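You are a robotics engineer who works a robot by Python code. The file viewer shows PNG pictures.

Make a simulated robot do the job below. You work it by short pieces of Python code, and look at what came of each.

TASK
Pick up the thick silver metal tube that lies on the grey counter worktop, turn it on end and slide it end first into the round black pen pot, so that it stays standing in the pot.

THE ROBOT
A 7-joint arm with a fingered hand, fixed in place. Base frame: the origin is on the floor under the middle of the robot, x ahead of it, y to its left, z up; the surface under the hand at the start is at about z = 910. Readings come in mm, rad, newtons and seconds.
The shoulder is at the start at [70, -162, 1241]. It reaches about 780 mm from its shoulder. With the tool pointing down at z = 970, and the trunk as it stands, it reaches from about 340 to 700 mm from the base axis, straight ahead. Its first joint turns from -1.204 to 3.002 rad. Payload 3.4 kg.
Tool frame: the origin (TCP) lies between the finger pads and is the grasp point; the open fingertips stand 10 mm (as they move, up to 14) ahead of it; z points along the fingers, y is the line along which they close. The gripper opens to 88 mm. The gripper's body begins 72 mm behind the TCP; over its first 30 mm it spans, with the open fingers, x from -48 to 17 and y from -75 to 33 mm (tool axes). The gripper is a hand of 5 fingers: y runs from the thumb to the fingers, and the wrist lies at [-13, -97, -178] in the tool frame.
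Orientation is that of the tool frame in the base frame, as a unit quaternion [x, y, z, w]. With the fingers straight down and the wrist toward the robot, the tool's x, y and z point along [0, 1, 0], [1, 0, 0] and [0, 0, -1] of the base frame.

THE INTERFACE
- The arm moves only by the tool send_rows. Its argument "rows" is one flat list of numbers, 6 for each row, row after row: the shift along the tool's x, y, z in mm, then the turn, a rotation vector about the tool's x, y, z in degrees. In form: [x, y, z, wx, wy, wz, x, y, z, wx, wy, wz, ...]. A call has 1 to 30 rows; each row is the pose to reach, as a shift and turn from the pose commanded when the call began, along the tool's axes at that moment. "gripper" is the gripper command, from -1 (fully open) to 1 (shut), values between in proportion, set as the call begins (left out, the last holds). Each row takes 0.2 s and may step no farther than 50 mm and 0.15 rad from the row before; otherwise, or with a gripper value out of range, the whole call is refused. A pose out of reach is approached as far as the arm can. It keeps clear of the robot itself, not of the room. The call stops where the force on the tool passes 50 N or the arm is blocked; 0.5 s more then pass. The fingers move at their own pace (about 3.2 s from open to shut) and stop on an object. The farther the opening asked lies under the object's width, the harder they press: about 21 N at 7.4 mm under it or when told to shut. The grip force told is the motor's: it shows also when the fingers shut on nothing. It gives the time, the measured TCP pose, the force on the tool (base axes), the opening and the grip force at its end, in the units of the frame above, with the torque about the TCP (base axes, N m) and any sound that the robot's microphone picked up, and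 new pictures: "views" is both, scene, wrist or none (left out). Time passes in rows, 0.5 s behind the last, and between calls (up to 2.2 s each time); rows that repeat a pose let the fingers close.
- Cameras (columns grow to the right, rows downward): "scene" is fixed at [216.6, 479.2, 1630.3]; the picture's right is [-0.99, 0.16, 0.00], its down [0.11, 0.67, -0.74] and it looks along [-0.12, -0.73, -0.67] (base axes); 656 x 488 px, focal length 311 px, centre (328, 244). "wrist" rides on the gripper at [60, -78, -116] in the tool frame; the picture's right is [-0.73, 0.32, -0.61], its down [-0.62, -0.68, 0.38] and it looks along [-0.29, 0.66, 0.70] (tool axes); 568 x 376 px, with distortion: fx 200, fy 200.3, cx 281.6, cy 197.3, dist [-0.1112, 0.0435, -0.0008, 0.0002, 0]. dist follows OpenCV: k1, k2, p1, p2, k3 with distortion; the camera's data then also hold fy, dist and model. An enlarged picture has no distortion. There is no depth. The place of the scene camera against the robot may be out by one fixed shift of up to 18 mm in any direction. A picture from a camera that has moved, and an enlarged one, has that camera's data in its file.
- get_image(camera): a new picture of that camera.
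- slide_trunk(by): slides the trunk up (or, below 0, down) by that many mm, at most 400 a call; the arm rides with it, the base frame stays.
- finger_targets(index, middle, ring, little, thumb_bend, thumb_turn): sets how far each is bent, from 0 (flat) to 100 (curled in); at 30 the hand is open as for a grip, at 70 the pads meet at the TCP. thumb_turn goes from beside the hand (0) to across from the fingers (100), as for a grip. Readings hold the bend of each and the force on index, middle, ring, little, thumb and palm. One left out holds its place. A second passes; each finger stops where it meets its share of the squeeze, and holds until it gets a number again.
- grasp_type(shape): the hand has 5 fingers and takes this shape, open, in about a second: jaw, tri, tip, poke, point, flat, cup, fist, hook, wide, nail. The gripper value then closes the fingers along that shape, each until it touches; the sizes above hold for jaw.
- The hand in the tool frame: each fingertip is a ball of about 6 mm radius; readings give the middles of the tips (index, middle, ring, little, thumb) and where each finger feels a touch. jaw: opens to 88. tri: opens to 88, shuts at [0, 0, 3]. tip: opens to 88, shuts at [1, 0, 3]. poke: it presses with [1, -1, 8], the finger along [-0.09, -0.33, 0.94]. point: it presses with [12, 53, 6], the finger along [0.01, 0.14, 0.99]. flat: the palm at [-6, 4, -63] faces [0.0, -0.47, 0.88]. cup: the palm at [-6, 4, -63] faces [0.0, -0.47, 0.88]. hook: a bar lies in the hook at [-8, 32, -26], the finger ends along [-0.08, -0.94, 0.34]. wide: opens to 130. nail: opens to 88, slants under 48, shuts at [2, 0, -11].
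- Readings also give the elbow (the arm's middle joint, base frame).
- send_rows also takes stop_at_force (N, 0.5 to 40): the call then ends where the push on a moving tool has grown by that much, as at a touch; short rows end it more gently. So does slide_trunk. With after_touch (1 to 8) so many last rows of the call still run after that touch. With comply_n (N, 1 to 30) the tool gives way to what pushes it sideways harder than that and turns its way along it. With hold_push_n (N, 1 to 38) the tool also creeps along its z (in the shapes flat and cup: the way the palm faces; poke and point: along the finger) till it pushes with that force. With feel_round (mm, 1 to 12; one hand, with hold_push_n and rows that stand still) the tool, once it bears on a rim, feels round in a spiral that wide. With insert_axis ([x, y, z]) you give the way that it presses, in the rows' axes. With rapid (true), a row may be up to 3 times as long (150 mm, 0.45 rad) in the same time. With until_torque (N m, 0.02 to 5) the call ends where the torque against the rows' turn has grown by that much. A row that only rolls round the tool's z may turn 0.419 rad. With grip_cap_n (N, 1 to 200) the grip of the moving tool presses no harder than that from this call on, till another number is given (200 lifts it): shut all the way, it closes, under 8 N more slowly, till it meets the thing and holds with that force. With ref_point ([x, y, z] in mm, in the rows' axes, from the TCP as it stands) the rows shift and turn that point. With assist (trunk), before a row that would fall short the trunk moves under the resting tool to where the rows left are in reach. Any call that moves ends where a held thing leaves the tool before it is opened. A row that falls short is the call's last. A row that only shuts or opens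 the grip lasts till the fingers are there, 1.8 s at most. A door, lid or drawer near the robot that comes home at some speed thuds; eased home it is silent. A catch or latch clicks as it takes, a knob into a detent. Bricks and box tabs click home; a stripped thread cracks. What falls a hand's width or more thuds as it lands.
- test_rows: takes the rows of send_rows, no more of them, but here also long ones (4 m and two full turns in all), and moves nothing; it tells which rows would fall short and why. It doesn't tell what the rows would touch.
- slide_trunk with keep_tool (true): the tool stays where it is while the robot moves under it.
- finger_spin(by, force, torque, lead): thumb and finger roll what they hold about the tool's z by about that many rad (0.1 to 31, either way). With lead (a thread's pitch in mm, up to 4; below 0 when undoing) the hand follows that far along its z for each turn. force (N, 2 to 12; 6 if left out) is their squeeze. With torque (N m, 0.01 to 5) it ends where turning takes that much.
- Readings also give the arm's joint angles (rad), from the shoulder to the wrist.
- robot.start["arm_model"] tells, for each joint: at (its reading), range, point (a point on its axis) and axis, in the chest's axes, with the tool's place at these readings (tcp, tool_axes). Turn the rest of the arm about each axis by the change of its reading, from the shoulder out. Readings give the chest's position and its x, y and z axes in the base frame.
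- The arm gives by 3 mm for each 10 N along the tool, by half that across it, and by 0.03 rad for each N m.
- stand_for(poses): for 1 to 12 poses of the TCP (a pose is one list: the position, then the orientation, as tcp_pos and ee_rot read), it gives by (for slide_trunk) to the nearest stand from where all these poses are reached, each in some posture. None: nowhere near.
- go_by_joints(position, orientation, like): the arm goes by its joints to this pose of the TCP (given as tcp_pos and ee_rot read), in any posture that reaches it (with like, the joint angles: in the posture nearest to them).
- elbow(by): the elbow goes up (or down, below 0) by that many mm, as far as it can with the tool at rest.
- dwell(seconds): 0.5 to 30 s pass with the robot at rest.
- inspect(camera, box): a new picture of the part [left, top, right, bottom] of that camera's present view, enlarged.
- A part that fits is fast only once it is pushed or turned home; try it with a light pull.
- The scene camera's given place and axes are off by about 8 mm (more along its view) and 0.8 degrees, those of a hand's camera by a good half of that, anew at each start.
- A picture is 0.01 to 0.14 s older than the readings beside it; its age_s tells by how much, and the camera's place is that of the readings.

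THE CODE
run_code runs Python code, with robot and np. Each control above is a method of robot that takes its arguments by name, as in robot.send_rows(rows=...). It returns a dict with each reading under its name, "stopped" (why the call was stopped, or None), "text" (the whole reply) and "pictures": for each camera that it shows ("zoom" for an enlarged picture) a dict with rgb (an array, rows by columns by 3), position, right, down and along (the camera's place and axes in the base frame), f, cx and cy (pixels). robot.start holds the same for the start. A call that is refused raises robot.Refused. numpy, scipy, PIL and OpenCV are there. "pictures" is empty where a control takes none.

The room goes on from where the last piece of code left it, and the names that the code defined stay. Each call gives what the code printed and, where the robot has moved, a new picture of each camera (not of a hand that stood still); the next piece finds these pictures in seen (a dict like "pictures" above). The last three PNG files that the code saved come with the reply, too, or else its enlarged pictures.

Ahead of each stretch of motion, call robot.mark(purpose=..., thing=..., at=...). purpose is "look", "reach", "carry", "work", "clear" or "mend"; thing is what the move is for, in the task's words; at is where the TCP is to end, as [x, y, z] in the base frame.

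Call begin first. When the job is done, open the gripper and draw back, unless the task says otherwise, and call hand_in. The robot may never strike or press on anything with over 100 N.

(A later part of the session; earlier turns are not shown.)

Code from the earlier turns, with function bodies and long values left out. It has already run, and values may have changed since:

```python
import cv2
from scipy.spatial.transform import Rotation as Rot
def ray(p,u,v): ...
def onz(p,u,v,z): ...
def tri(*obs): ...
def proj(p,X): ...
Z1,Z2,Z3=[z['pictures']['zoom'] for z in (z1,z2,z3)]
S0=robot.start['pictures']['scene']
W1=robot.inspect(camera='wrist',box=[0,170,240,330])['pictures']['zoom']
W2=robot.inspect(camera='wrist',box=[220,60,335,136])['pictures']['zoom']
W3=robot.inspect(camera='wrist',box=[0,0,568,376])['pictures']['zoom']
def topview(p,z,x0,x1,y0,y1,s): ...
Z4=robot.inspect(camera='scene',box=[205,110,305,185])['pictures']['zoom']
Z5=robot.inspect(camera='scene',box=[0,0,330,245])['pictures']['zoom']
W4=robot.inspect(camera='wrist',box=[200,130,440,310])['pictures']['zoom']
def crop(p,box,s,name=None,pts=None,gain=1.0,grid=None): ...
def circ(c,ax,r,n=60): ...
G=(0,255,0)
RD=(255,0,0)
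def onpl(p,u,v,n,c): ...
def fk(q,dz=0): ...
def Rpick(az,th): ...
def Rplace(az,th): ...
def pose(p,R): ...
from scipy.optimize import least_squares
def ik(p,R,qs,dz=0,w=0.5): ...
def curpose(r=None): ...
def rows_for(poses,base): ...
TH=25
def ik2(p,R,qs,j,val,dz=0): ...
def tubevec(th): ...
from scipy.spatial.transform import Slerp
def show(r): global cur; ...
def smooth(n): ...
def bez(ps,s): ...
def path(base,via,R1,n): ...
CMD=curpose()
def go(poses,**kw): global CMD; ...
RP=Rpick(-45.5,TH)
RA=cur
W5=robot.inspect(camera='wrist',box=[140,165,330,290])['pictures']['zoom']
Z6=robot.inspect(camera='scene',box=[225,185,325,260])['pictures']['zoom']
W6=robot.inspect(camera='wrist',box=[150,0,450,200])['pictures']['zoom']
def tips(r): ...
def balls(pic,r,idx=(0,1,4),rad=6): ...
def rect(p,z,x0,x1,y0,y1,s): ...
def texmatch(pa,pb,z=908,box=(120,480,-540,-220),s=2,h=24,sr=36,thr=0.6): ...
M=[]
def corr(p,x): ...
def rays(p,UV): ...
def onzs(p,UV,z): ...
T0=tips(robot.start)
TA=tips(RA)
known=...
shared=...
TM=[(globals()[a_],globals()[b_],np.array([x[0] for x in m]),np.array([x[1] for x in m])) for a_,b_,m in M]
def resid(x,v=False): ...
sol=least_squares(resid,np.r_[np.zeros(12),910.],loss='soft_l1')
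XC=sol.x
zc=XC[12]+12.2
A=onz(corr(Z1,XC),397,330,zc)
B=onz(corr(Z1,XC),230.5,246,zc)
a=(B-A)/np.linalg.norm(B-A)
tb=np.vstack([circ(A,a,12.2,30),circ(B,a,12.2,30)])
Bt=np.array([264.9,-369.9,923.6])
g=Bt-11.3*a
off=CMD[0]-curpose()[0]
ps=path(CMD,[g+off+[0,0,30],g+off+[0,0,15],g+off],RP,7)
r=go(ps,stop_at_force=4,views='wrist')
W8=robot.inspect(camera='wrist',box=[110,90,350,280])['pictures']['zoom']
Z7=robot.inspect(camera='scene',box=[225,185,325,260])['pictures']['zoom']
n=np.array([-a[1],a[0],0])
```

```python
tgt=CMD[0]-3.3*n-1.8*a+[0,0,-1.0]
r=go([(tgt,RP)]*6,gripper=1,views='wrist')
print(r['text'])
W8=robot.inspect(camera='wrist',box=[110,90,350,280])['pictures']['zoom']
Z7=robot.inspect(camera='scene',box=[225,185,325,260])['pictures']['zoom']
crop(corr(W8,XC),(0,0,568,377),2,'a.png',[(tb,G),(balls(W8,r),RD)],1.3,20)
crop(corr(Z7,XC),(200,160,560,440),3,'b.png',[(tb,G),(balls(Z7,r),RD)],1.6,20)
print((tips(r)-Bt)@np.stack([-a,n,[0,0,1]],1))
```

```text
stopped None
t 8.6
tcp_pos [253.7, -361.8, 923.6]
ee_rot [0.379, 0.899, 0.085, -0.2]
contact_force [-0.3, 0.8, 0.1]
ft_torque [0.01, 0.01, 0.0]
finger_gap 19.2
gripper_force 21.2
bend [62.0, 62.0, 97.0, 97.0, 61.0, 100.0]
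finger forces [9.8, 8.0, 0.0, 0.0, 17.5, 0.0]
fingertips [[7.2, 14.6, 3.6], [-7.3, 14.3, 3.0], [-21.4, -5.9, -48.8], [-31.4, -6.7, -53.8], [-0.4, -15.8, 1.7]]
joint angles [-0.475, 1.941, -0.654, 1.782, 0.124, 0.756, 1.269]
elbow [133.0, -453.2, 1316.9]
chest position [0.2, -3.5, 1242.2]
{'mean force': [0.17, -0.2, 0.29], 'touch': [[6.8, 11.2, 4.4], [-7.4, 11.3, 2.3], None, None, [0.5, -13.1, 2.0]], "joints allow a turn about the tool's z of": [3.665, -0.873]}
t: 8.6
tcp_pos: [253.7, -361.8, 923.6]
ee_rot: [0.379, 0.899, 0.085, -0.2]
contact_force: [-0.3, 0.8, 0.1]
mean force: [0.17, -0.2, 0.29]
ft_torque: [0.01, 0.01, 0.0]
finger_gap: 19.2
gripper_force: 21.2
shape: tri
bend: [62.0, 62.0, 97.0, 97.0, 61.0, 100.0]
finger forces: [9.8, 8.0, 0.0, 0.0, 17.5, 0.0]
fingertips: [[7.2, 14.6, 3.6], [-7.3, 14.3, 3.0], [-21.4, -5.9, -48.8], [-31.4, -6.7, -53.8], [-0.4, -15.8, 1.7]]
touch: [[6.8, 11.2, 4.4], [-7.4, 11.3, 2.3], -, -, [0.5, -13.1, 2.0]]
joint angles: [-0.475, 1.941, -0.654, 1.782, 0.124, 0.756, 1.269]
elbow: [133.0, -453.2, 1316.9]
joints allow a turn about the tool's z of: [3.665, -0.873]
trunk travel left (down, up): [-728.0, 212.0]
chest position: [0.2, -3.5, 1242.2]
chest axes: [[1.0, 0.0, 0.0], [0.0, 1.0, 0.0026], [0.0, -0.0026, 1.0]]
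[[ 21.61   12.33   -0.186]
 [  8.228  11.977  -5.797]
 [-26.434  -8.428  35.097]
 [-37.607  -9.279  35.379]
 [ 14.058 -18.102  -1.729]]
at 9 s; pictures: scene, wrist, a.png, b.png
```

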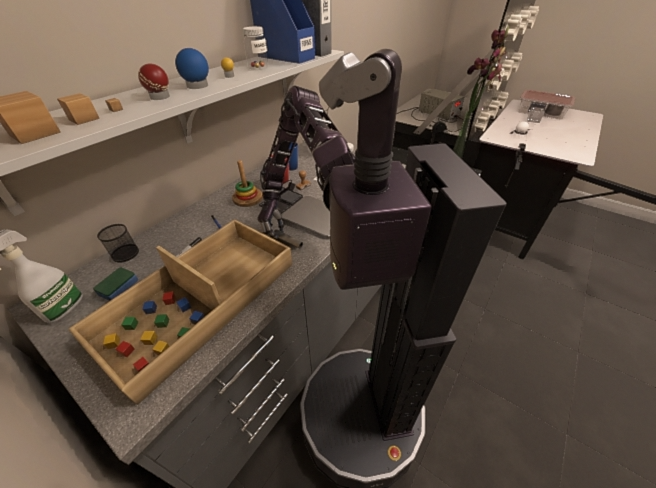

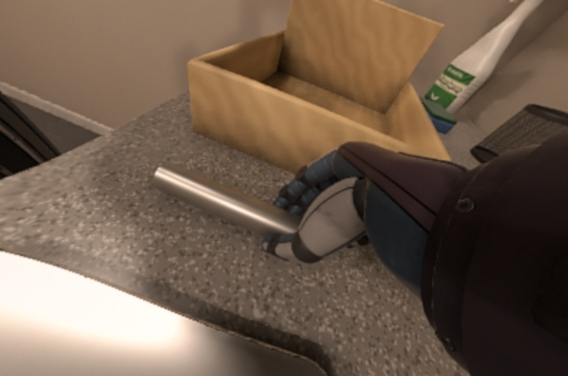

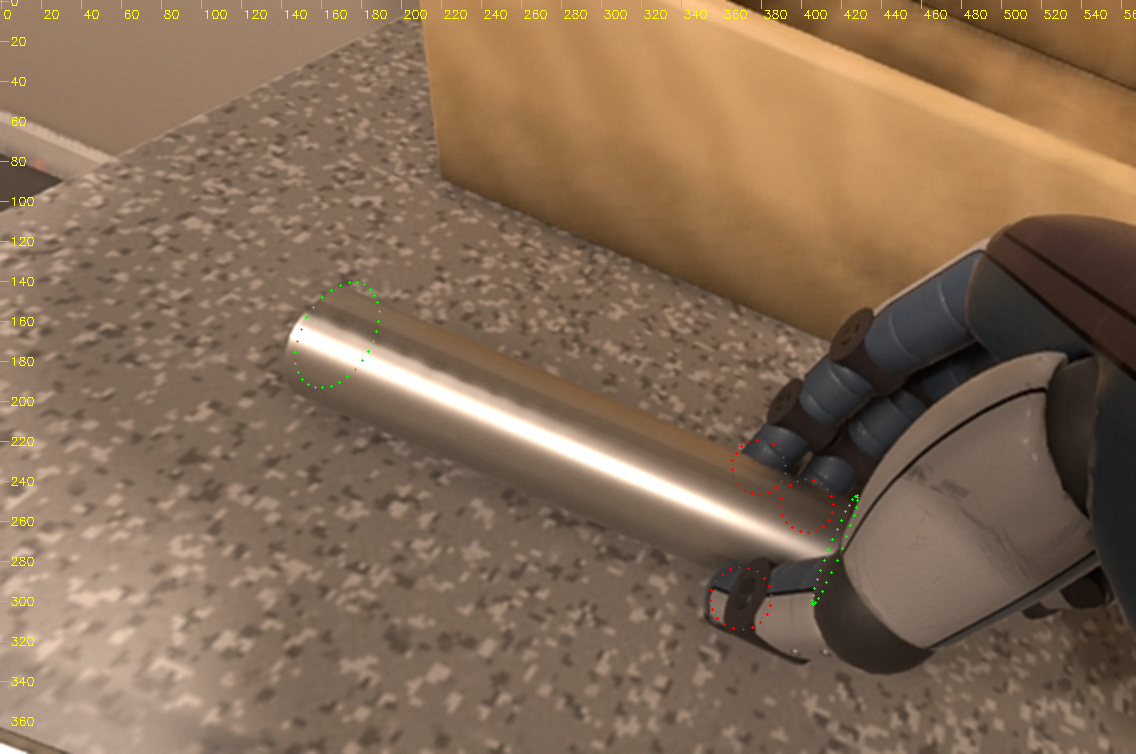

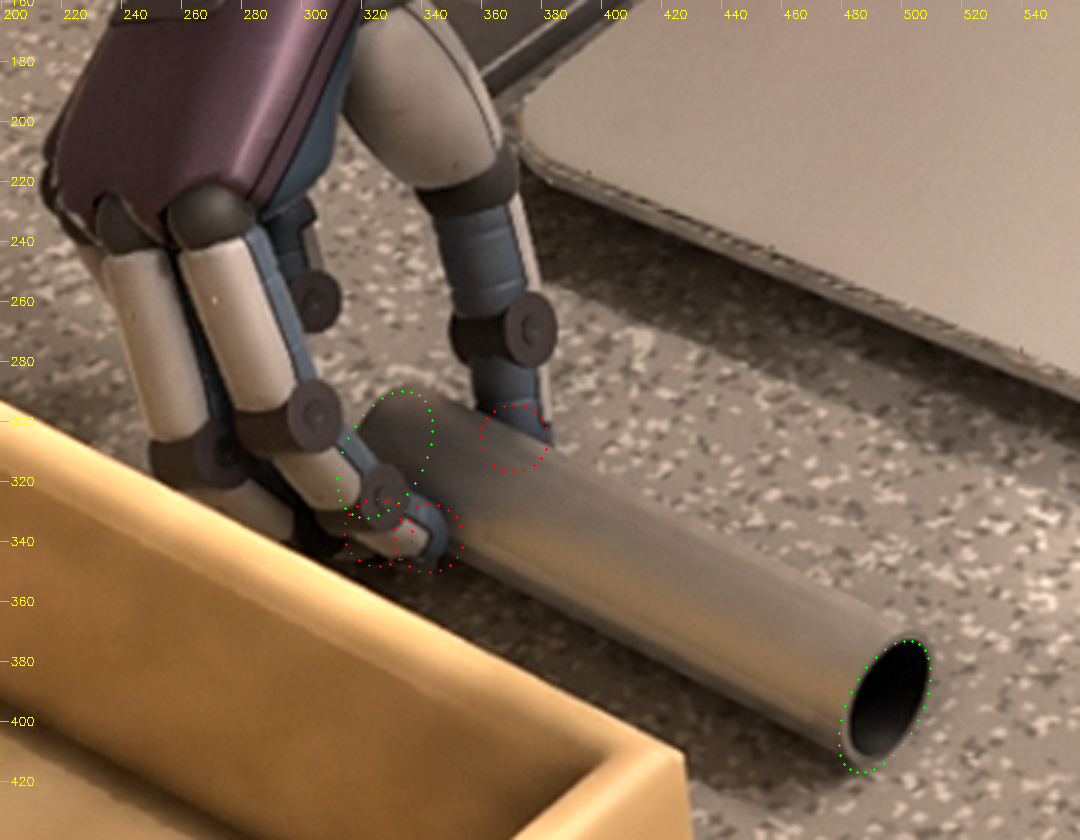

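```python
G0=r
POT=np.array([760,-362.8])
RH=Rplace(-45.5,TH)
CMD=(np.array([255.0,-361.8,924.2]),RP)
hov=np.array([757,-366,1140.]);low=np.array([757,-366,1016.])
for lift in ([255,-362,975],[255,-362,1020],[275,-382,975],[300,-405,990]):
    for via in ([[255,-362,1130],[500,-440,1170]],[[300,-420,1100],[520,-500,1150]],[[300,-400,1130],[500,-380,1170]],[[380,-480,1000],[560,-480,1140]]):
        ps=[(np.array(lift,float),RP)]+path((np.array(lift,float),RP),via+[hov],RH,22)+[(hov*(1-s)+low*s,RH) for s in (0.25,.5,.75,1)]
        t=robot.test_rows(rows=rows_for(ps,CMD));print(lift,via,t['text'].split('\n')[0][:170])
```

```text
[255, -362, 975] [[255, -362, 1130], [500, -440, 1170]] every row is in reach
[255, -362, 975] [[300, -420, 1100], [520, -500, 1150]] every row is in reach
[255, -362, 975] [[300, -400, 1130], [500, -380, 1170]] every row is in reach
[255, -362, 975] [[380, -480, 1000], [560, -480, 1140]] every row is in reach
[255, -362, 1020] [[255, -362, 1130], [500, -440, 1170]] every row is in reach
[255, -362, 1020] [[300, -420, 1100], [520, -500, 1150]] every row is in reach
[255, -362, 1020] [[300, -400, 1130], [500, -380, 1170]] every row is in reach
[255, -362, 1020] [[380, -480, 1000], [560, -480, 1140]] every row is in reach
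[275, -382, 975] [[255, -362, 1130], [500, -440, 1170]] every row is in reach
[275, -382, 975] [[300, -420, 1100], [520, -500, 1150]] every row is in reach
[275, -382, 975] [[300, -400, 1130], [500, -380, 1170]] every row is in reach
[275, -382, 975] [[380, -480, 1000], [560, -480, 1140]] every row is in reach
[300, -405, 990] [[255, -362, 1130], [500, -440, 1170]] every row is in reach
[300, -405, 990] [[300, -420, 1100], [520, -500, 1150]] every row is in reach
[300, -405, 990] [[300, -400, 1130], [500, -380, 1170]] every row is in reach
[300, -405, 990] [[380, -480, 1000], [560, -480, 1140]] every row is in reach
at 9 s; pictures: scene, wrist
```

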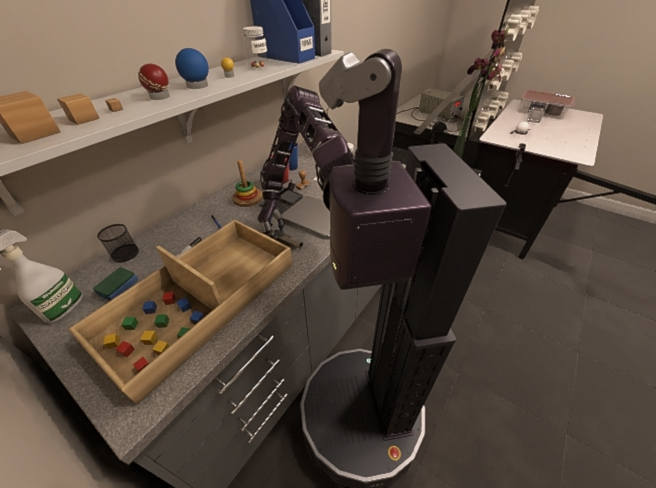

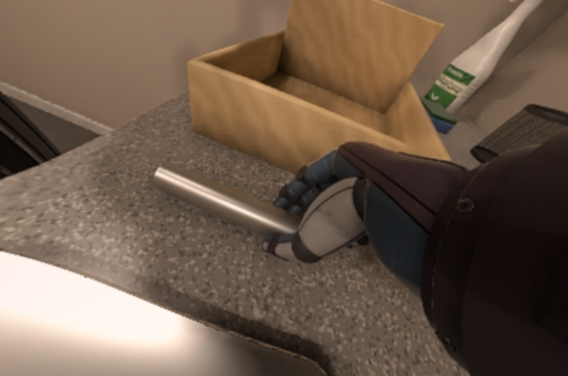

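```python
robot.mark(purpose='carry',thing='thick silver metal tube',at=[757,-366,1017])
r=go(path(CMD,[[255,-362,975]],RP,5),views='wrist')
W9=robot.inspect(camera='wrist',box=[110,90,350,280])['pictures']['zoom']
Z8=robot.inspect(camera='scene',box=[225,175,325,250])['pictures']['zoom']
def tubemodel(r,top,d,L=115.7,rad=12.2):
    p,R=curpose(r);T=p+R@top;D=R@d
    return np.vstack([circ(T,D,rad,30),circ(T+L*D,D,rad,30)])
dT=tubevec(TH);topT=-12*dT
crop(corr(W9,XC),(0,0,568,377),2,'a.png',[(tubemodel(r,topT,dT),G),(balls(W9,r),RD)],1.3,20)
crop(corr(Z8,XC),(200,160,560,440),3,'b.png',[(tubemodel(r,topT,dT),G),(balls(Z8,r),RD)],1.6,20);
```

```text
stopped None
t 10.1
tcp_pos [254.3, -360.8, 975.4]
ee_rot [0.379, 0.899, 0.085, -0.2]
contact_force [0.3, 0.2, 0.4]
ft_torque [-0.06, 0.02, 0.02]
finger_gap 16.4
gripper_force 21.2
bend [62.0, 63.0, 100.0, 100.0, 60.0, 100.0]
finger forces [10.6, 8.9, 0.0, 0.0, 20.4, 0.0]
fingertips [[8.0, 14.8, 3.2], [-8.7, 14.0, 3.3], [-20.8, -4.6, -55.8], [-30.9, -5.0, -58.4], [-0.4, -15.8, 1.7]]
joint angles [-0.321, 2.094, -0.796, 1.869, 0.202, 0.82, 1.253]
elbow [131.0, -439.2, 1365.6]
chest position [0.3, -3.4, 1242.2]
{'touch': [[7.9, 12.1, 4.0], [-8.5, 11.0, 1.2], None, None, [-0.4, -13.7, 2.1]], "joints allow a turn about the tool's z of": [4.014, -0.873]}
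at 10 s; pictures: scene, wrist, a.png, b.png
```

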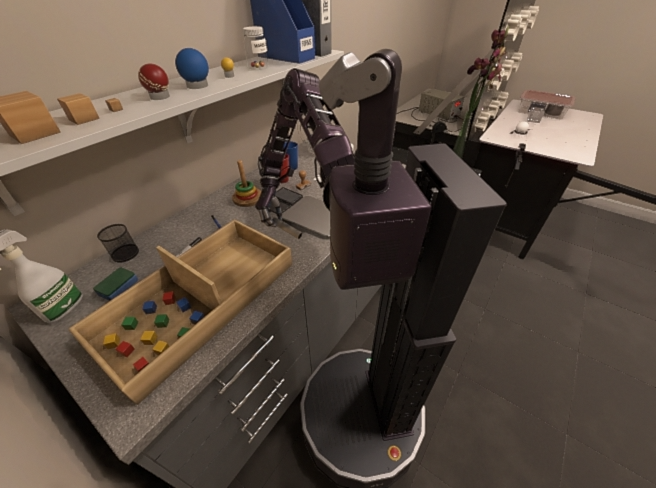

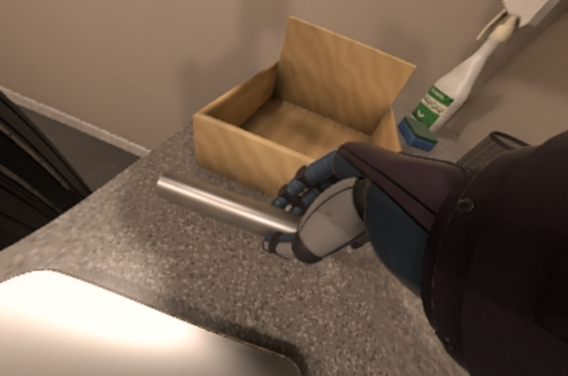

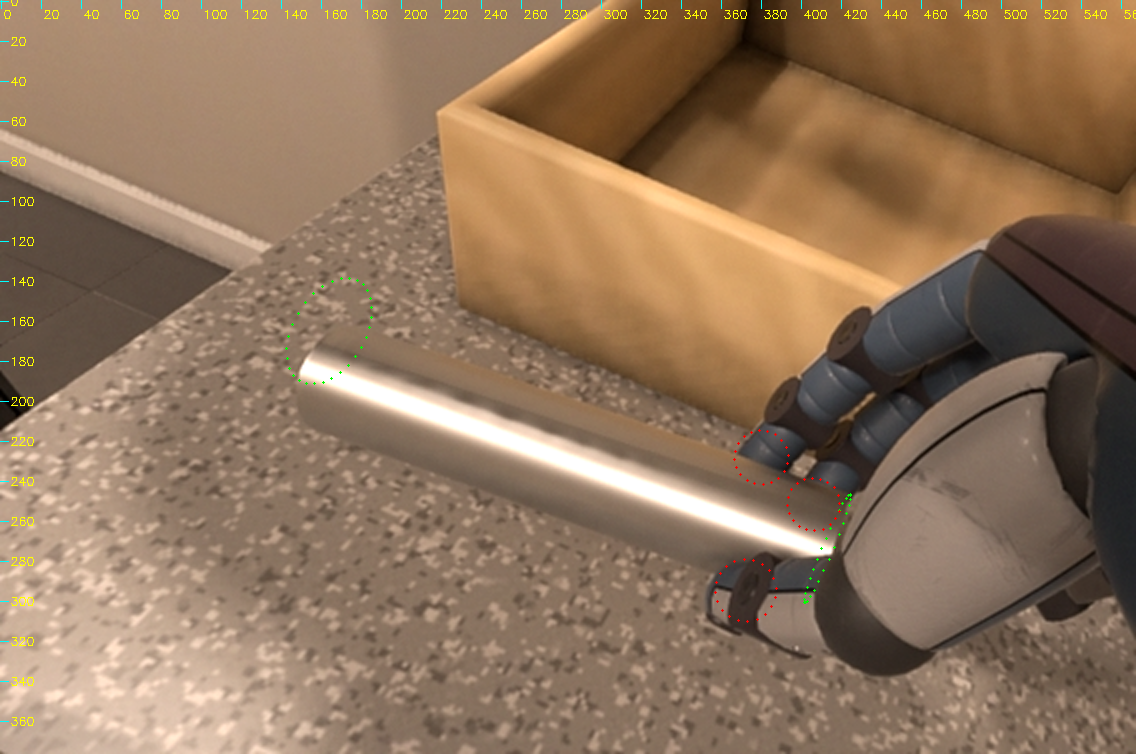

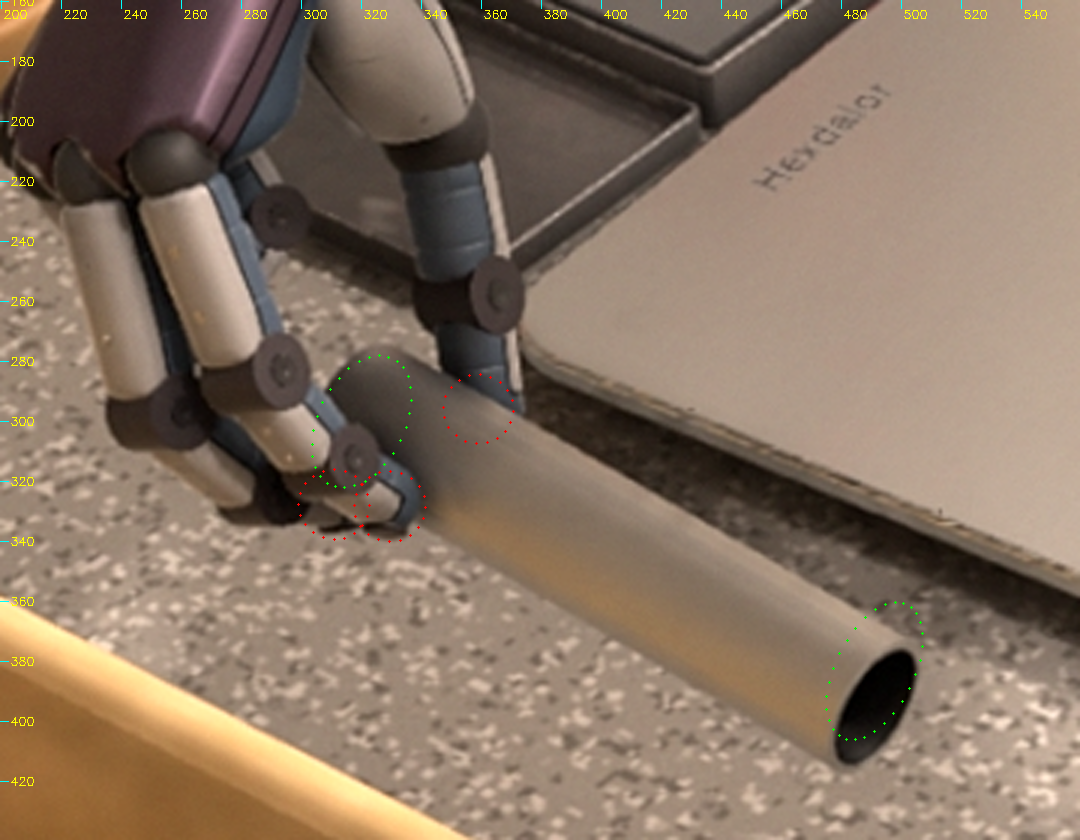

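```python
E,e=tri((corr(Z8,XC),491.5,395),(corr(W9,XC),168,189));p,R=curpose();Et=R.T@(E-p);print(E,e,Et)
c0=np.array([0,-1,0.5]);dT=(Et-c0)/np.linalg.norm(Et-c0);topT=Et-115.7*dT;print(dT,np.degrees(np.arctan2(dT[2],dT[0])),topT)
def upright(R,d):
    v=R@d;ax=np.cross(v,[0,0,-1.]);return Rot.from_rotvec(ax/np.linalg.norm(ax)*np.arccos(-v[2])).as_matrix()@R
RH=upright(Rplace(-45.5,31),dT)
hov=np.array([755,-365,1140.]);low=np.array([757,-366,1015.])
print('wrist',low+RH@[-13,-97,-178],hov+RH@[-13,-97,-178])
def carry(n):
    sl=Slerp([0,1],Rot.from_matrix([CMD[1],RH]))
    return [(bez([CMD[0],[275,-385,1110],[480,-440,1170],hov],s),sl(1-(1-s)**1.4).as_matrix()) for s in smooth(n)]
ps=carry(24)
for p,R in ps[::2]: print(p.round(),(p+R@Et).round(),(p+R@[-13,-97,-178]).round(),(p+R@[60,-78,-116]).round())
print(robot.test_rows(rows=rows_for(ps,CMD))['text'])
print(robot.test_rows(rows=rows_for(ps+[(hov*(1-s)+low*s,RH) for s in (0.25,.5,.75,1)],CMD))['text'])
for dz in (0,-50,-100,-150):
    for P in (hov,low):
        q,e=ik(P,RH,np.array([1.5,0.6,-1.3,0.8,0.9,-0.5,-0.8]),dz);print(dz,q,round(e,1),fk(q,dz)[2][3].round())
```

```text
[ 181.295 -290.333  964.833] [0.9, 0.9] [87.348 -3.107 52.609]
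[ 0.859 -0.021  0.512] 30.819190871102116 [-11.993  -0.711  -6.655]
wrist [ 583.841 -331.185 1115.328] [ 581.841 -330.185 1240.328]
[ 255. -362.  977.] [ 182. -292.  965.] [ 246. -491. 1134.] [ 195. -412. 1107.]
[ 259. -365.  992.] [ 186. -296.  972.] [ 240. -485. 1155.] [ 191. -408. 1121.]
[ 269. -371. 1018.] [ 199. -304.  984.] [ 234. -475. 1189.] [ 189. -401. 1143.]
[ 290. -379. 1049.] [ 226. -317.  999.] [ 233. -461. 1226.] [ 194. -393. 1166.]
[ 326. -388. 1080.] [ 270. -335. 1013.] [ 243. -445. 1257.] [ 214. -387. 1184.]
[ 378. -397. 1108.] [ 333. -354. 1027.] [ 270. -428. 1277.] [ 253. -382. 1193.]
[ 444. -402. 1129.] [ 411. -371. 1037.] [ 313. -411. 1284.] [ 308. -377. 1193.]
[ 519. -402. 1142.] [ 497. -383. 1044.] [ 370. -393. 1281.] [ 377. -370. 1186.]
[ 595. -396. 1147.] [ 583. -386. 1046.] [ 435. -374. 1270.] [ 450. -360. 1174.]
[ 665. -386. 1147.] [ 660. -382. 1045.] [ 497. -356. 1257.] [ 519. -348. 1162.]
[ 720. -374. 1143.] [ 718. -374. 1041.] [ 548. -340. 1246.] [ 573. -336. 1152.]
[ 751. -366. 1140.] [ 750. -367. 1038.] [ 578. -331. 1241.] [ 604. -328. 1147.]
every row is in reach
fingertips at the last pose, as now bent (base frame): [[764.0, -352.0, 1131.0], [769.0, -359.0, 1144.0], [725.0, -342.0, 1185.0], [726.0, -343.0, 1196.0], [744.0, -376.0, 1138.0]]
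every row is in reach
fingertips at the last pose, as now bent (base frame): [[766.0, -353.0, 1006.0], [771.0, -360.0, 1019.0], [727.0, -343.0, 1060.0], [728.0, -344.0, 1071.0], [746.0, -377.0, 1013.0]]
0 [ 1.449  0.716 -1.289  0.9    0.968 -0.554 -0.768] 0.0 [ 320. -344. 1220.]
0 [ 1.236  0.617 -1.288  0.696  0.903 -0.281 -0.745] 0.0 [ 326. -318. 1162.]
-50 [ 1.543  0.703 -1.272  0.878  1.035 -0.645 -0.849] 0.0 [ 324. -341. 1193.]
-50 [ 1.315  0.676 -1.289  0.816  0.897 -0.399 -0.719] 0.0 [ 322. -334. 1134.]
-100 [ 1.637  0.663 -1.241  0.803  1.095 -0.731 -0.949] 0.0 [ 329. -331. 1169.]
-100 [ 1.406  0.703 -1.293  0.869  0.952 -0.5   -0.758] 0.0 [ 321. -341. 1108.]
-150 [ 1.738  0.587 -1.194  0.653  1.144 -0.806 -1.08 ] 0.0 [ 337. -311. 1148.]
-150 [ 1.498  0.703 -1.28   0.872  1.017 -0.594 -0.828] 0.0 [ 323. -341. 1082.]
at 10 s; pictures: scene, wrist
```

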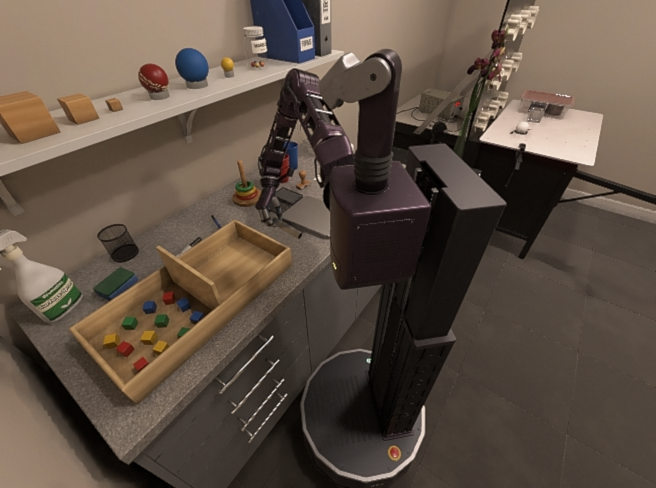

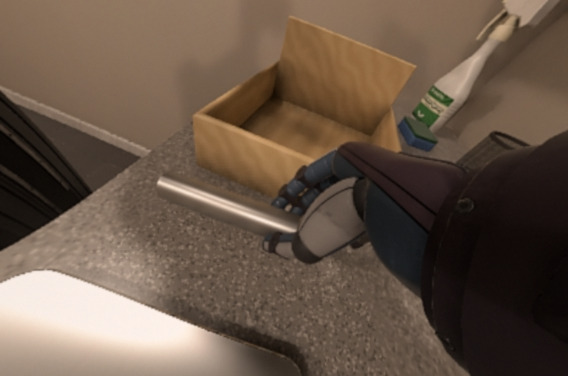

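```python
c5,c3,c2,cz3=corr(Z5,XC),corr(W3,XC),corr(Z2,XC),corr(Z3,XC)
print([onz(c,u,v,911.4).round() for c,u,v in ((c2,0,420),(c2,655,55),(corr(W2,XC),207,0),(corr(W2,XC),340,376))])
br,e=tri((c5,36,426),(c3,321,16));print(br,e)
wn=np.array([.7071,-.7071,0]);wc=wn@br;print(wc)
for c in (wc-15,wc,wc+10):
    sb=onpl(c5,260,176,wn,c);sf=onz(c5,260,236,sb[2]);sf2=onz(c5,0,326,sb[2])
    print(sb.round(),wn@sf,wn@sf2,'front lower',onpl(c5,0,350,wn,wn@sf2).round(),'underside',onpl(c3,465,0,wn,c).round(),onpl(c3,567,116,wn,c).round())
print(wn@(hov+RH@[-13,-97,-178]))
```

```text
[array([ 898., -318.,  911.]), array([ 640., -571.,  911.]), array([ 995., -226.,  911.]), array([ 755., -462.,  911.])]
[ 914.41  -306.972 1140.713] [2.4, 2.4]
863.6388995819765
[ 621. -579. 1355.] 617.1047078085234 602.7208781433711 front lower [ 729. -123. 1335.] underside [ 713. -487. 1325.] [ 557. -643. 1326.]
[ 627. -594. 1351.] 628.7599217579437 614.1683006108971 front lower [ 737. -132. 1331.] underside [ 731. -491. 1328.] [ 569. -653. 1329.]
[ 631. -604. 1348.] 636.5300643908909 621.7999155892475 front lower [ 742. -138. 1329.] underside [ 742. -493. 1330.] [ 577. -659. 1331.]
644.893353782773
at 10 s; pictures: none, as the robot has not moved
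```

```python
hov=np.array([756,-366,1131.])
def carry(n):
    sl=Slerp([0,1],Rot.from_matrix([CMD[1],RH]))
    return [(bez([CMD[0],[275,-385,1115],[480,-445,1160],hov],s),sl(1-(1-s)**1.4).as_matrix()) for s in smooth(n)]
ps=carry(26)
t=robot.test_rows(rows=rows_for(ps,CMD));print(t['text']);assert 'every row' in t['text']
t=robot.test_rows(rows=rows_for(ps+[(hov*(1-s)+low*s,RH) for s in (0.25,.5,.75,1)],CMD));print(t['text']);assert 'every row' in t['text']
robot.mark(purpose='carry',thing='thick silver metal tube',at=[756,-366,1131])
r=go(ps,views='both')
```

```text
every row is in reach
fingertips at the last pose, as now bent (base frame): [[765.0, -353.0, 1122.0], [770.0, -360.0, 1135.0], [726.0, -343.0, 1176.0], [727.0, -344.0, 1187.0], [745.0, -377.0, 1129.0]]
every row is in reach
fingertips at the last pose, as now bent (base frame): [[766.0, -353.0, 1006.0], [771.0, -360.0, 1019.0], [727.0, -343.0, 1060.0], [728.0, -344.0, 1071.0], [746.0, -377.0, 1013.0]]
stopped None
t 18.0
tcp_pos [755.7, -365.0, 1130.2]
ee_rot [0.34, 0.8, -0.184, 0.459]
contact_force [-0.8, -0.4, 0.0]
ft_torque [0.03, 0.02, 0.01]
finger_gap 15.2
gripper_force 21.3
bend [63.0, 63.0, 100.0, 100.0, 60.0, 100.0]
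finger forces [11.7, 10.8, 0.0, 0.1, 21.3, 0.0]
fingertips [[5.9, 13.5, 2.8], [-5.3, 14.1, 3.0], [-22.1, -4.1, -54.9], [-30.8, -3.3, -59.0], [-1.3, -17.1, 2.3]]
joint angles [1.208, 0.586, -0.641, 0.902, -2.447, 0.735, 2.094]
elbow [328.3, -318.3, 1167.6]
chest position [1.1, -3.1, 1241.8]
{'touch': [[4.9, 10.9, 4.2], [-4.8, 10.9, 2.1], None, None, [-1.0, -13.3, 2.2]], "joints allow a turn about the tool's z of": [0.349, -0.524]}
at 18 s; pictures: scene, wrist
```

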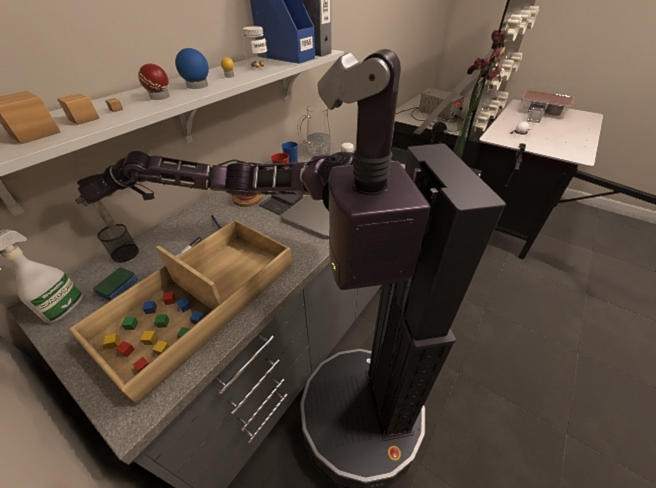

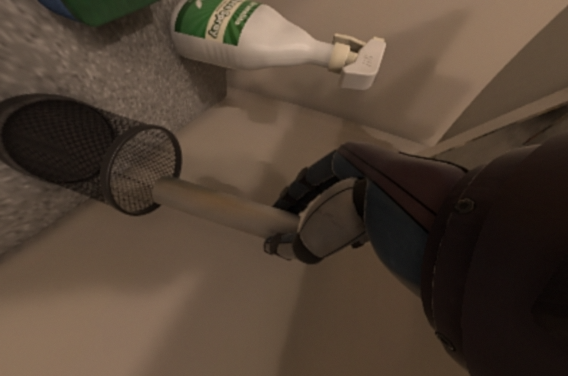

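```python
RHov=r
W10=robot.inspect(camera='wrist',box=[80,100,340,280])['pictures']['zoom']
Z9=robot.inspect(camera='scene',box=[45,168,180,268])['pictures']['zoom']
def potmodel(c=POT): return np.vstack([circ([*c,1009],[0,0,1],40),circ([*c,911.4],[0,0,1],41)])
BL=(80,160,255)
crop(corr(W10,XC),(0,0,568,377),2,'a.png',[(tubemodel(r,topT,dT),G),(balls(W10,r),RD),(potmodel(),BL)],2.2,20)
crop(corr(Z9,XC),(130,30,480,470),2.5,'b.png',[(tubemodel(r,topT,dT),G),(balls(Z9,r),RD),(potmodel(),BL)],2.0,20);
```

```text
at 18 s; pictures: a.png, b.png
```

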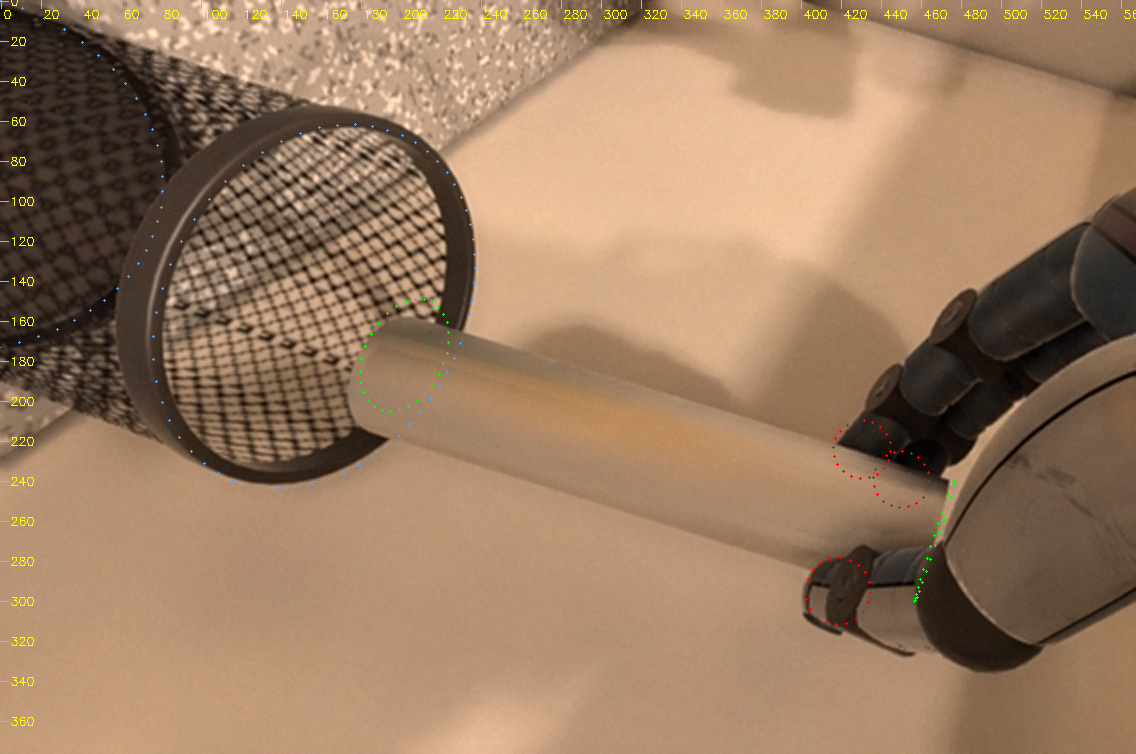

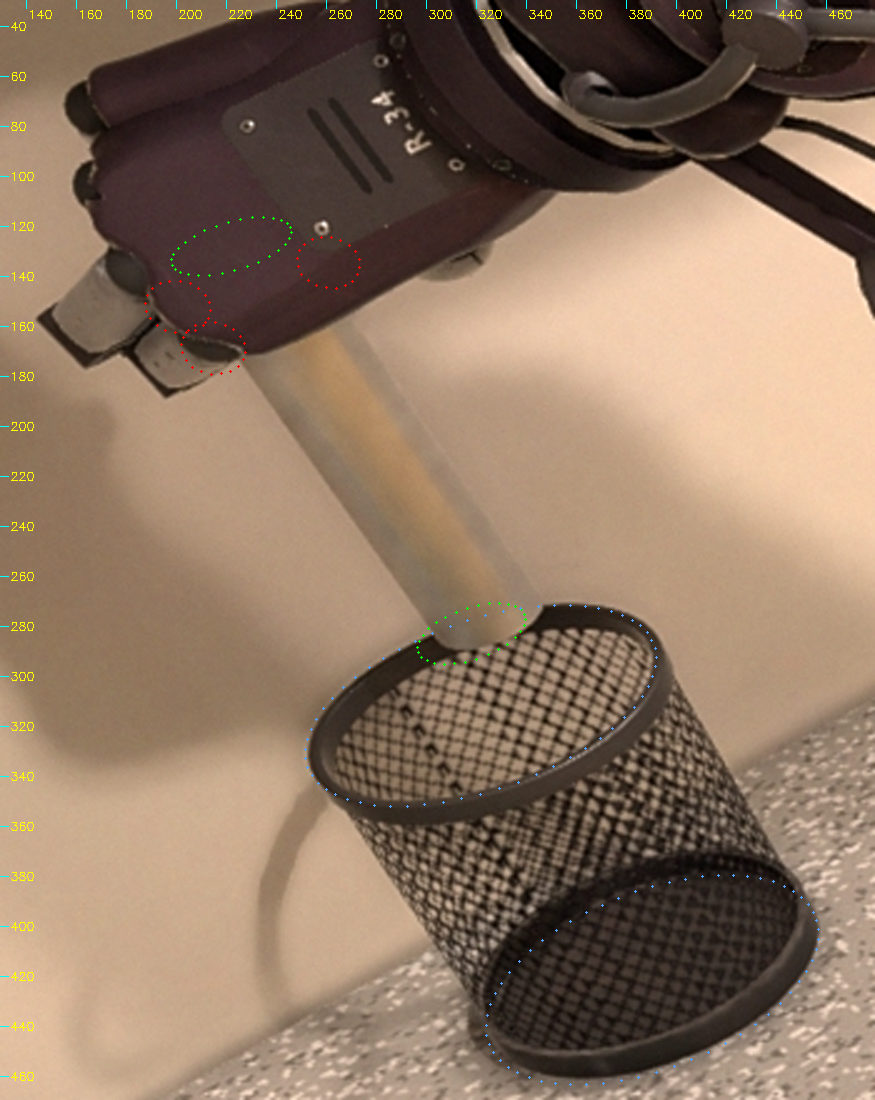

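```python
def axis_from(edges):
    N=[];C=[]
    for pic,e1,e2 in edges:
        q=corr(pic,XC);ns=[]
        for e in (e1,e2):
            d=rays(q,e);m=np.cross(d[0],d[1]);ns.append(m/np.linalg.norm(m))
        m=ns[0]+ns[1];m/=np.linalg.norm(m);N.append(m);C.append(m@q['position'])
    d=np.cross(*N);d/=np.linalg.norm(d);d*=-np.sign(d[2])
    return d,lambda z:np.linalg.solve(np.vstack(N+[[0,0,1]]),C+[z])
D,at=axis_from([(W10,[(210,158.5),(473,240)],[(192,217),(403,283)]),(Z9,[(226,173),(304,285)],[(268,160),(346,270)])])
print(D,np.degrees(np.arccos(-D[2])),at(1130),at(1028))
E,e=tri((corr(Z9,XC),324.5,277.5),(corr(W10,XC),197,188));print(E,e)
print('rim',tri((corr(Z9,XC),322.5,311),(corr(W10,XC),*(proj(corr(W10,XC),[*POT,1009])[0]+[-1,-2]))))
p,R=curpose();dT=R.T@D;gT=R.T@(at(p[2])-p);print(dT,gT)
RV=upright(CMD[1],dT)
low=np.array([758,-365,1013.])
print(robot.test_rows(rows=rows_for([(hov*(1-s)+low*s,RV) for s in (0.25,.5,.75,1)],CMD))['text'])
```

```text
[-0.043 -0.03  -0.999] 2.9860685602706596 [ 756.087 -366.883 1130.   ] [ 751.723 -369.928 1028.   ]
[ 752.74  -370.85  1028.624] [0.0, 0.0]
rim (array([ 759.667, -362.068, 1008.943]), [0.3, 0.3])
[ 0.862 -0.069  0.502] [-0.841 -1.034  1.379]
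every row is in reach
fingertips at the last pose, as now bent (base frame): [[767.0, -353.0, 1006.0], [771.0, -358.0, 1016.0], [727.0, -343.0, 1058.0], [727.0, -344.0, 1068.0], [747.0, -377.0, 1011.0]]
at 18 s; pictures: scene, wrist
```

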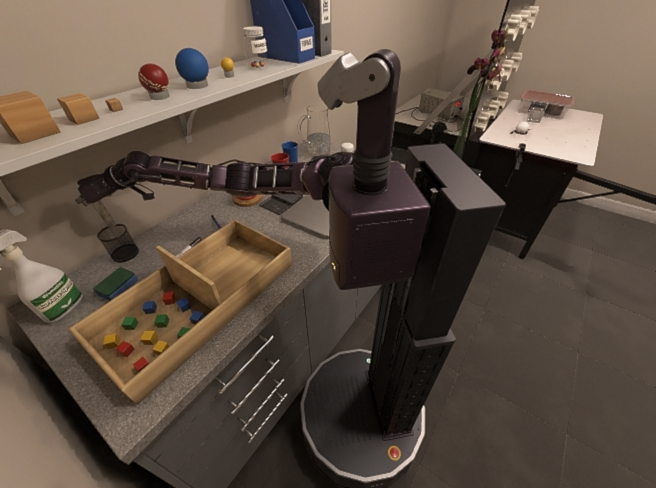

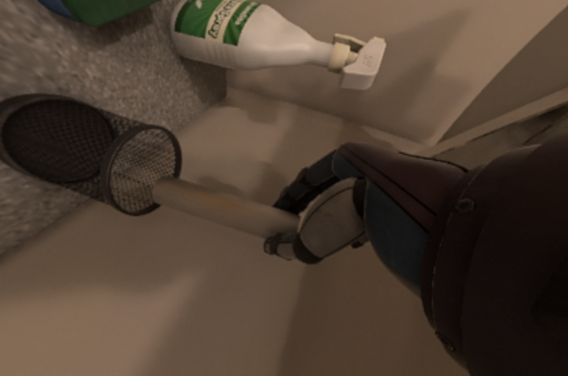

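```python
xy=np.array([757.5,-363.0])
zs=[1125,1112,1096,1080,1064,1050,1039,1031,1026,1023]+list(np.arange(1021.5,1008.9,-1.0))
sl=Slerp([0,1],Rot.from_matrix([CMD[1],RV]));ps=[]
for z in zs:
    s=min(1,(1131-z)/35);ps.append((np.r_[CMD[0][:2]*(1-s)+xy*s,z],sl(s).as_matrix()))
t=robot.test_rows(rows=rows_for(ps,CMD));print(t['text']);assert 'every row' in t['text']
robot.mark(purpose='carry',thing='thick silver metal tube',at=[757.5,-363,1016])
r=go(ps,stop_at_force=2.5,views='both')
W11=robot.inspect(camera='wrist',box=[100,110,360,290])['pictures']['zoom']
Z10=robot.inspect(camera='scene',box=[70,193,170,268])['pictures']['zoom']
topT=gT-13.5*dT
crop(corr(W11,XC),(0,0,568,377),2,'a.png',[(tubemodel(r,topT,dT),G),(balls(W11,r),RD),(potmodel(),BL)],2.2,20)
crop(corr(Z10,XC),(100,30,520,480),2.2,'b.png',[(tubemodel(r,topT,dT),G),(balls(Z10,r),RD),(potmodel(),BL)],2.0,20);
```

```text
every row is in reach
fingertips at the last pose, as now bent (base frame): [[767.0, -351.0, 1003.0], [771.0, -356.0, 1013.0], [726.0, -341.0, 1055.0], [727.0, -342.0, 1065.0], [746.0, -375.0, 1007.0]]
stopped stopped in row 19: the force on the tool changed by as much as was asked; the commanded pose now lies on the row's line, as far along as the tool got
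t 24.7
tcp_pos [756.8, -363.3, 1016.7]
ee_rot [0.349, 0.794, -0.167, 0.468]
contact_force [-0.6, -0.7, 1.7]
ft_torque [-0.05, 0.09, -0.01]
finger_gap 15.5
gripper_force 21.1
bend [63.0, 63.0, 100.0, 100.0, 60.0, 100.0]
finger forces [12.1, 8.3, 0.0, 0.0, 20.9, 0.0]
fingertips [[7.2, 13.4, 3.3], [-5.3, 14.1, 3.0], [-22.1, -4.1, -54.9], [-30.8, -3.3, -59.0], [1.1, -16.8, 2.0]]
joint angles [1.035, 0.532, -0.649, 0.756, -2.429, 0.419, 2.065]
elbow [318.3, -303.7, 1120.3]
chest position [0.1, -2.3, 1241.4]
{'touch': [[7.2, 11.3, 3.2], [-6.0, 10.8, 2.4], None, None, [0.9, -13.9, 2.1]], "joints allow a turn about the tool's z of": [0.349, -0.524], 'stopped in row 19': "the force on the tool changed by as much as was asked; the commanded pose now lies on the row's line, as far along as the tool got"}
at 25 s; pictures: scene, wrist, a.png, b.png
```

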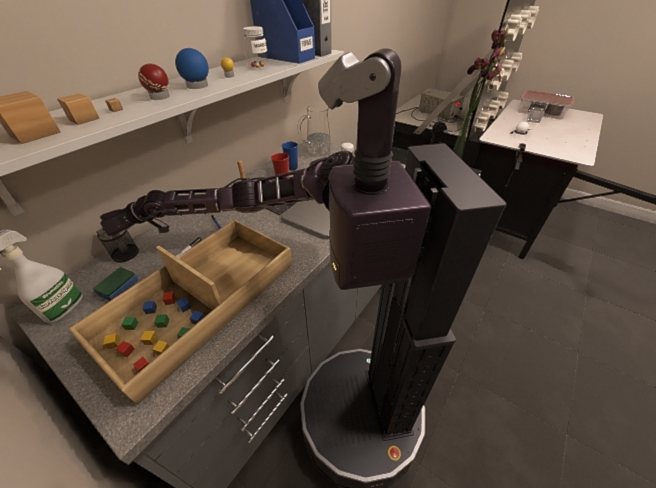

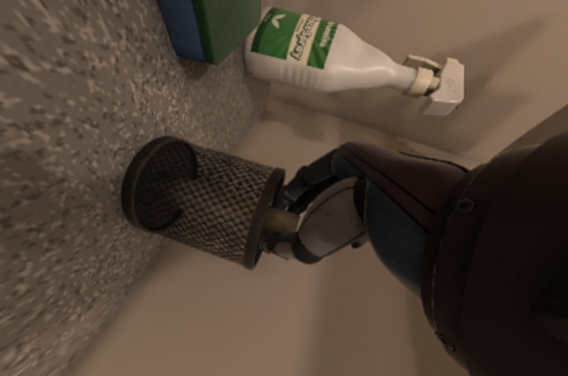

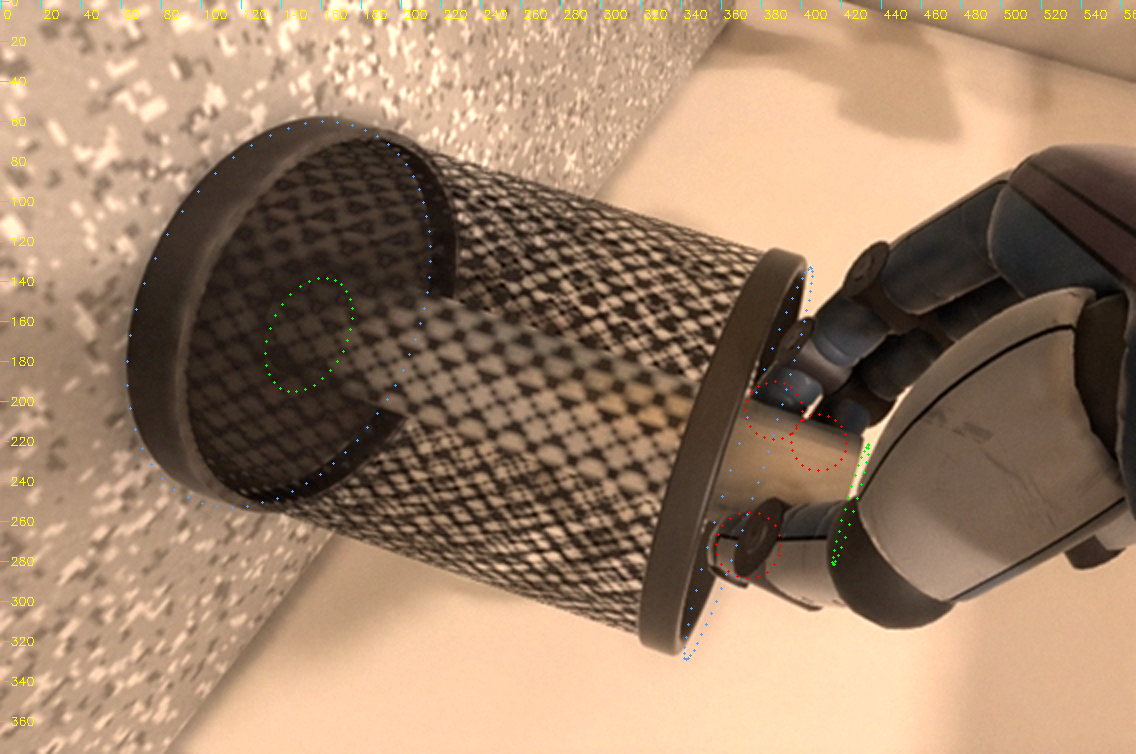

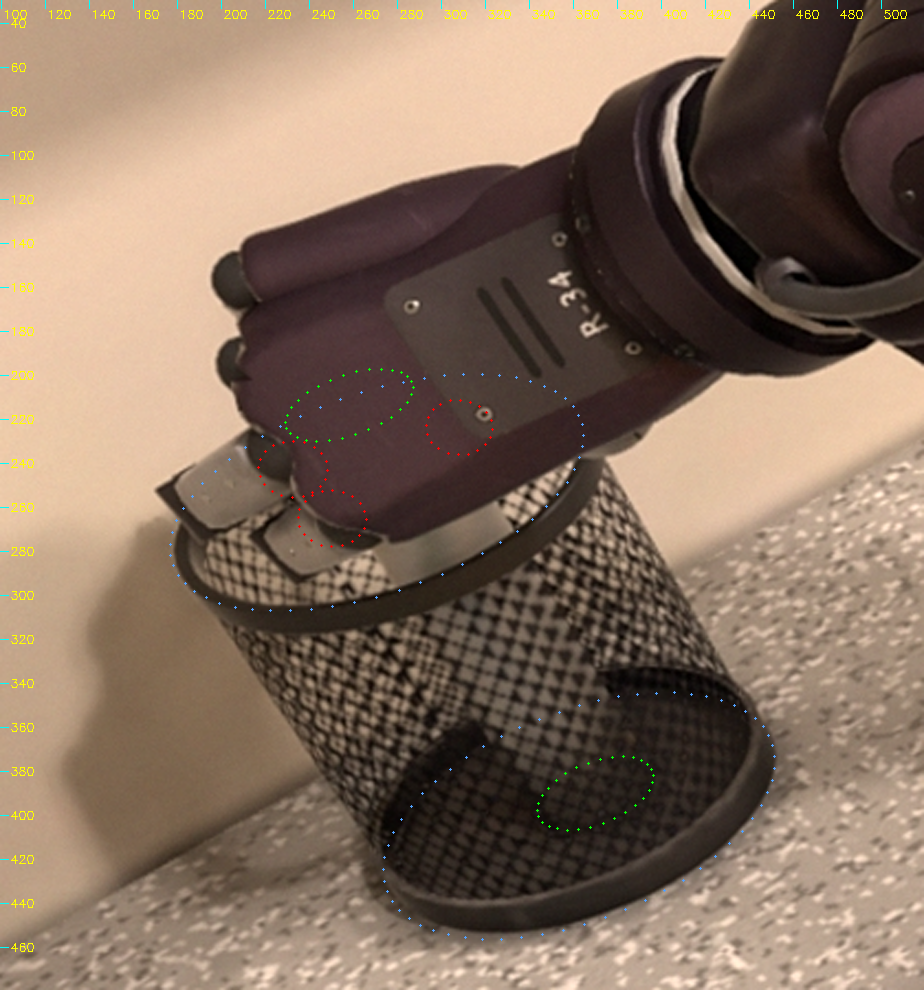

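```python
D,at=axis_from([(W11,[(226,148),(431,218)],[(202,207),(352,259)]),(Z10,[(273,288),(319,358)],[(323,257),(375,334)])])
tilt=np.degrees(np.arccos(-D[2]));print(D,tilt,at(1017),at(915))
assert tilt<3.5
robot.mark(purpose='clear',thing='thick silver metal tube',at=[640,-370,1120])
r=go([CMD],gripper=0.18,views='wrist')
W12=robot.inspect(camera='wrist',box=[200,140,365,290])['pictures']['zoom']
crop(corr(W12,XC),(0,0,568,377),2,'a.png',[(balls(W12,r),RD)],2.2,20);
```

```text
[-0.055  0.035 -0.998] 3.7643011505136057 [ 755.764 -363.803 1017.   ] [ 750.093 -360.215  915.   ]
Traceback (most recent call last):
  File "code26", line 4, in <module>
    assert tilt<3.5
           ^^^^^^^^
AssertionError
at 25 s; pictures: none, as the robot has not moved
```

```python
def sil(pic,T,D,L=115.7,rad=12.2):
    m=np.cross(D,T-pic['position']);m/=np.linalg.norm(m)
    return np.vstack([T+np.linspace(0,L,24)[:,None]*D+s*rad*m for s in (-1,1)])
p,R=curpose();T=p+R@topT;dn=np.array([0,0,-1.])
W13=robot.inspect(camera='wrist',box=[145,150,310,260])['pictures']['zoom']
q=corr(W13,XC);crop(q,(0,0,568,377),2,'a.png',[(sil(q,T,dn),G)],2.6,20)
q=corr(Z10,XC);crop(q,(230,220,450,440),4.5,'b.png',[(sil(q,T,dn),G)],2.6,20);
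```

```text
at 25 s; pictures: a.png, b.png
```

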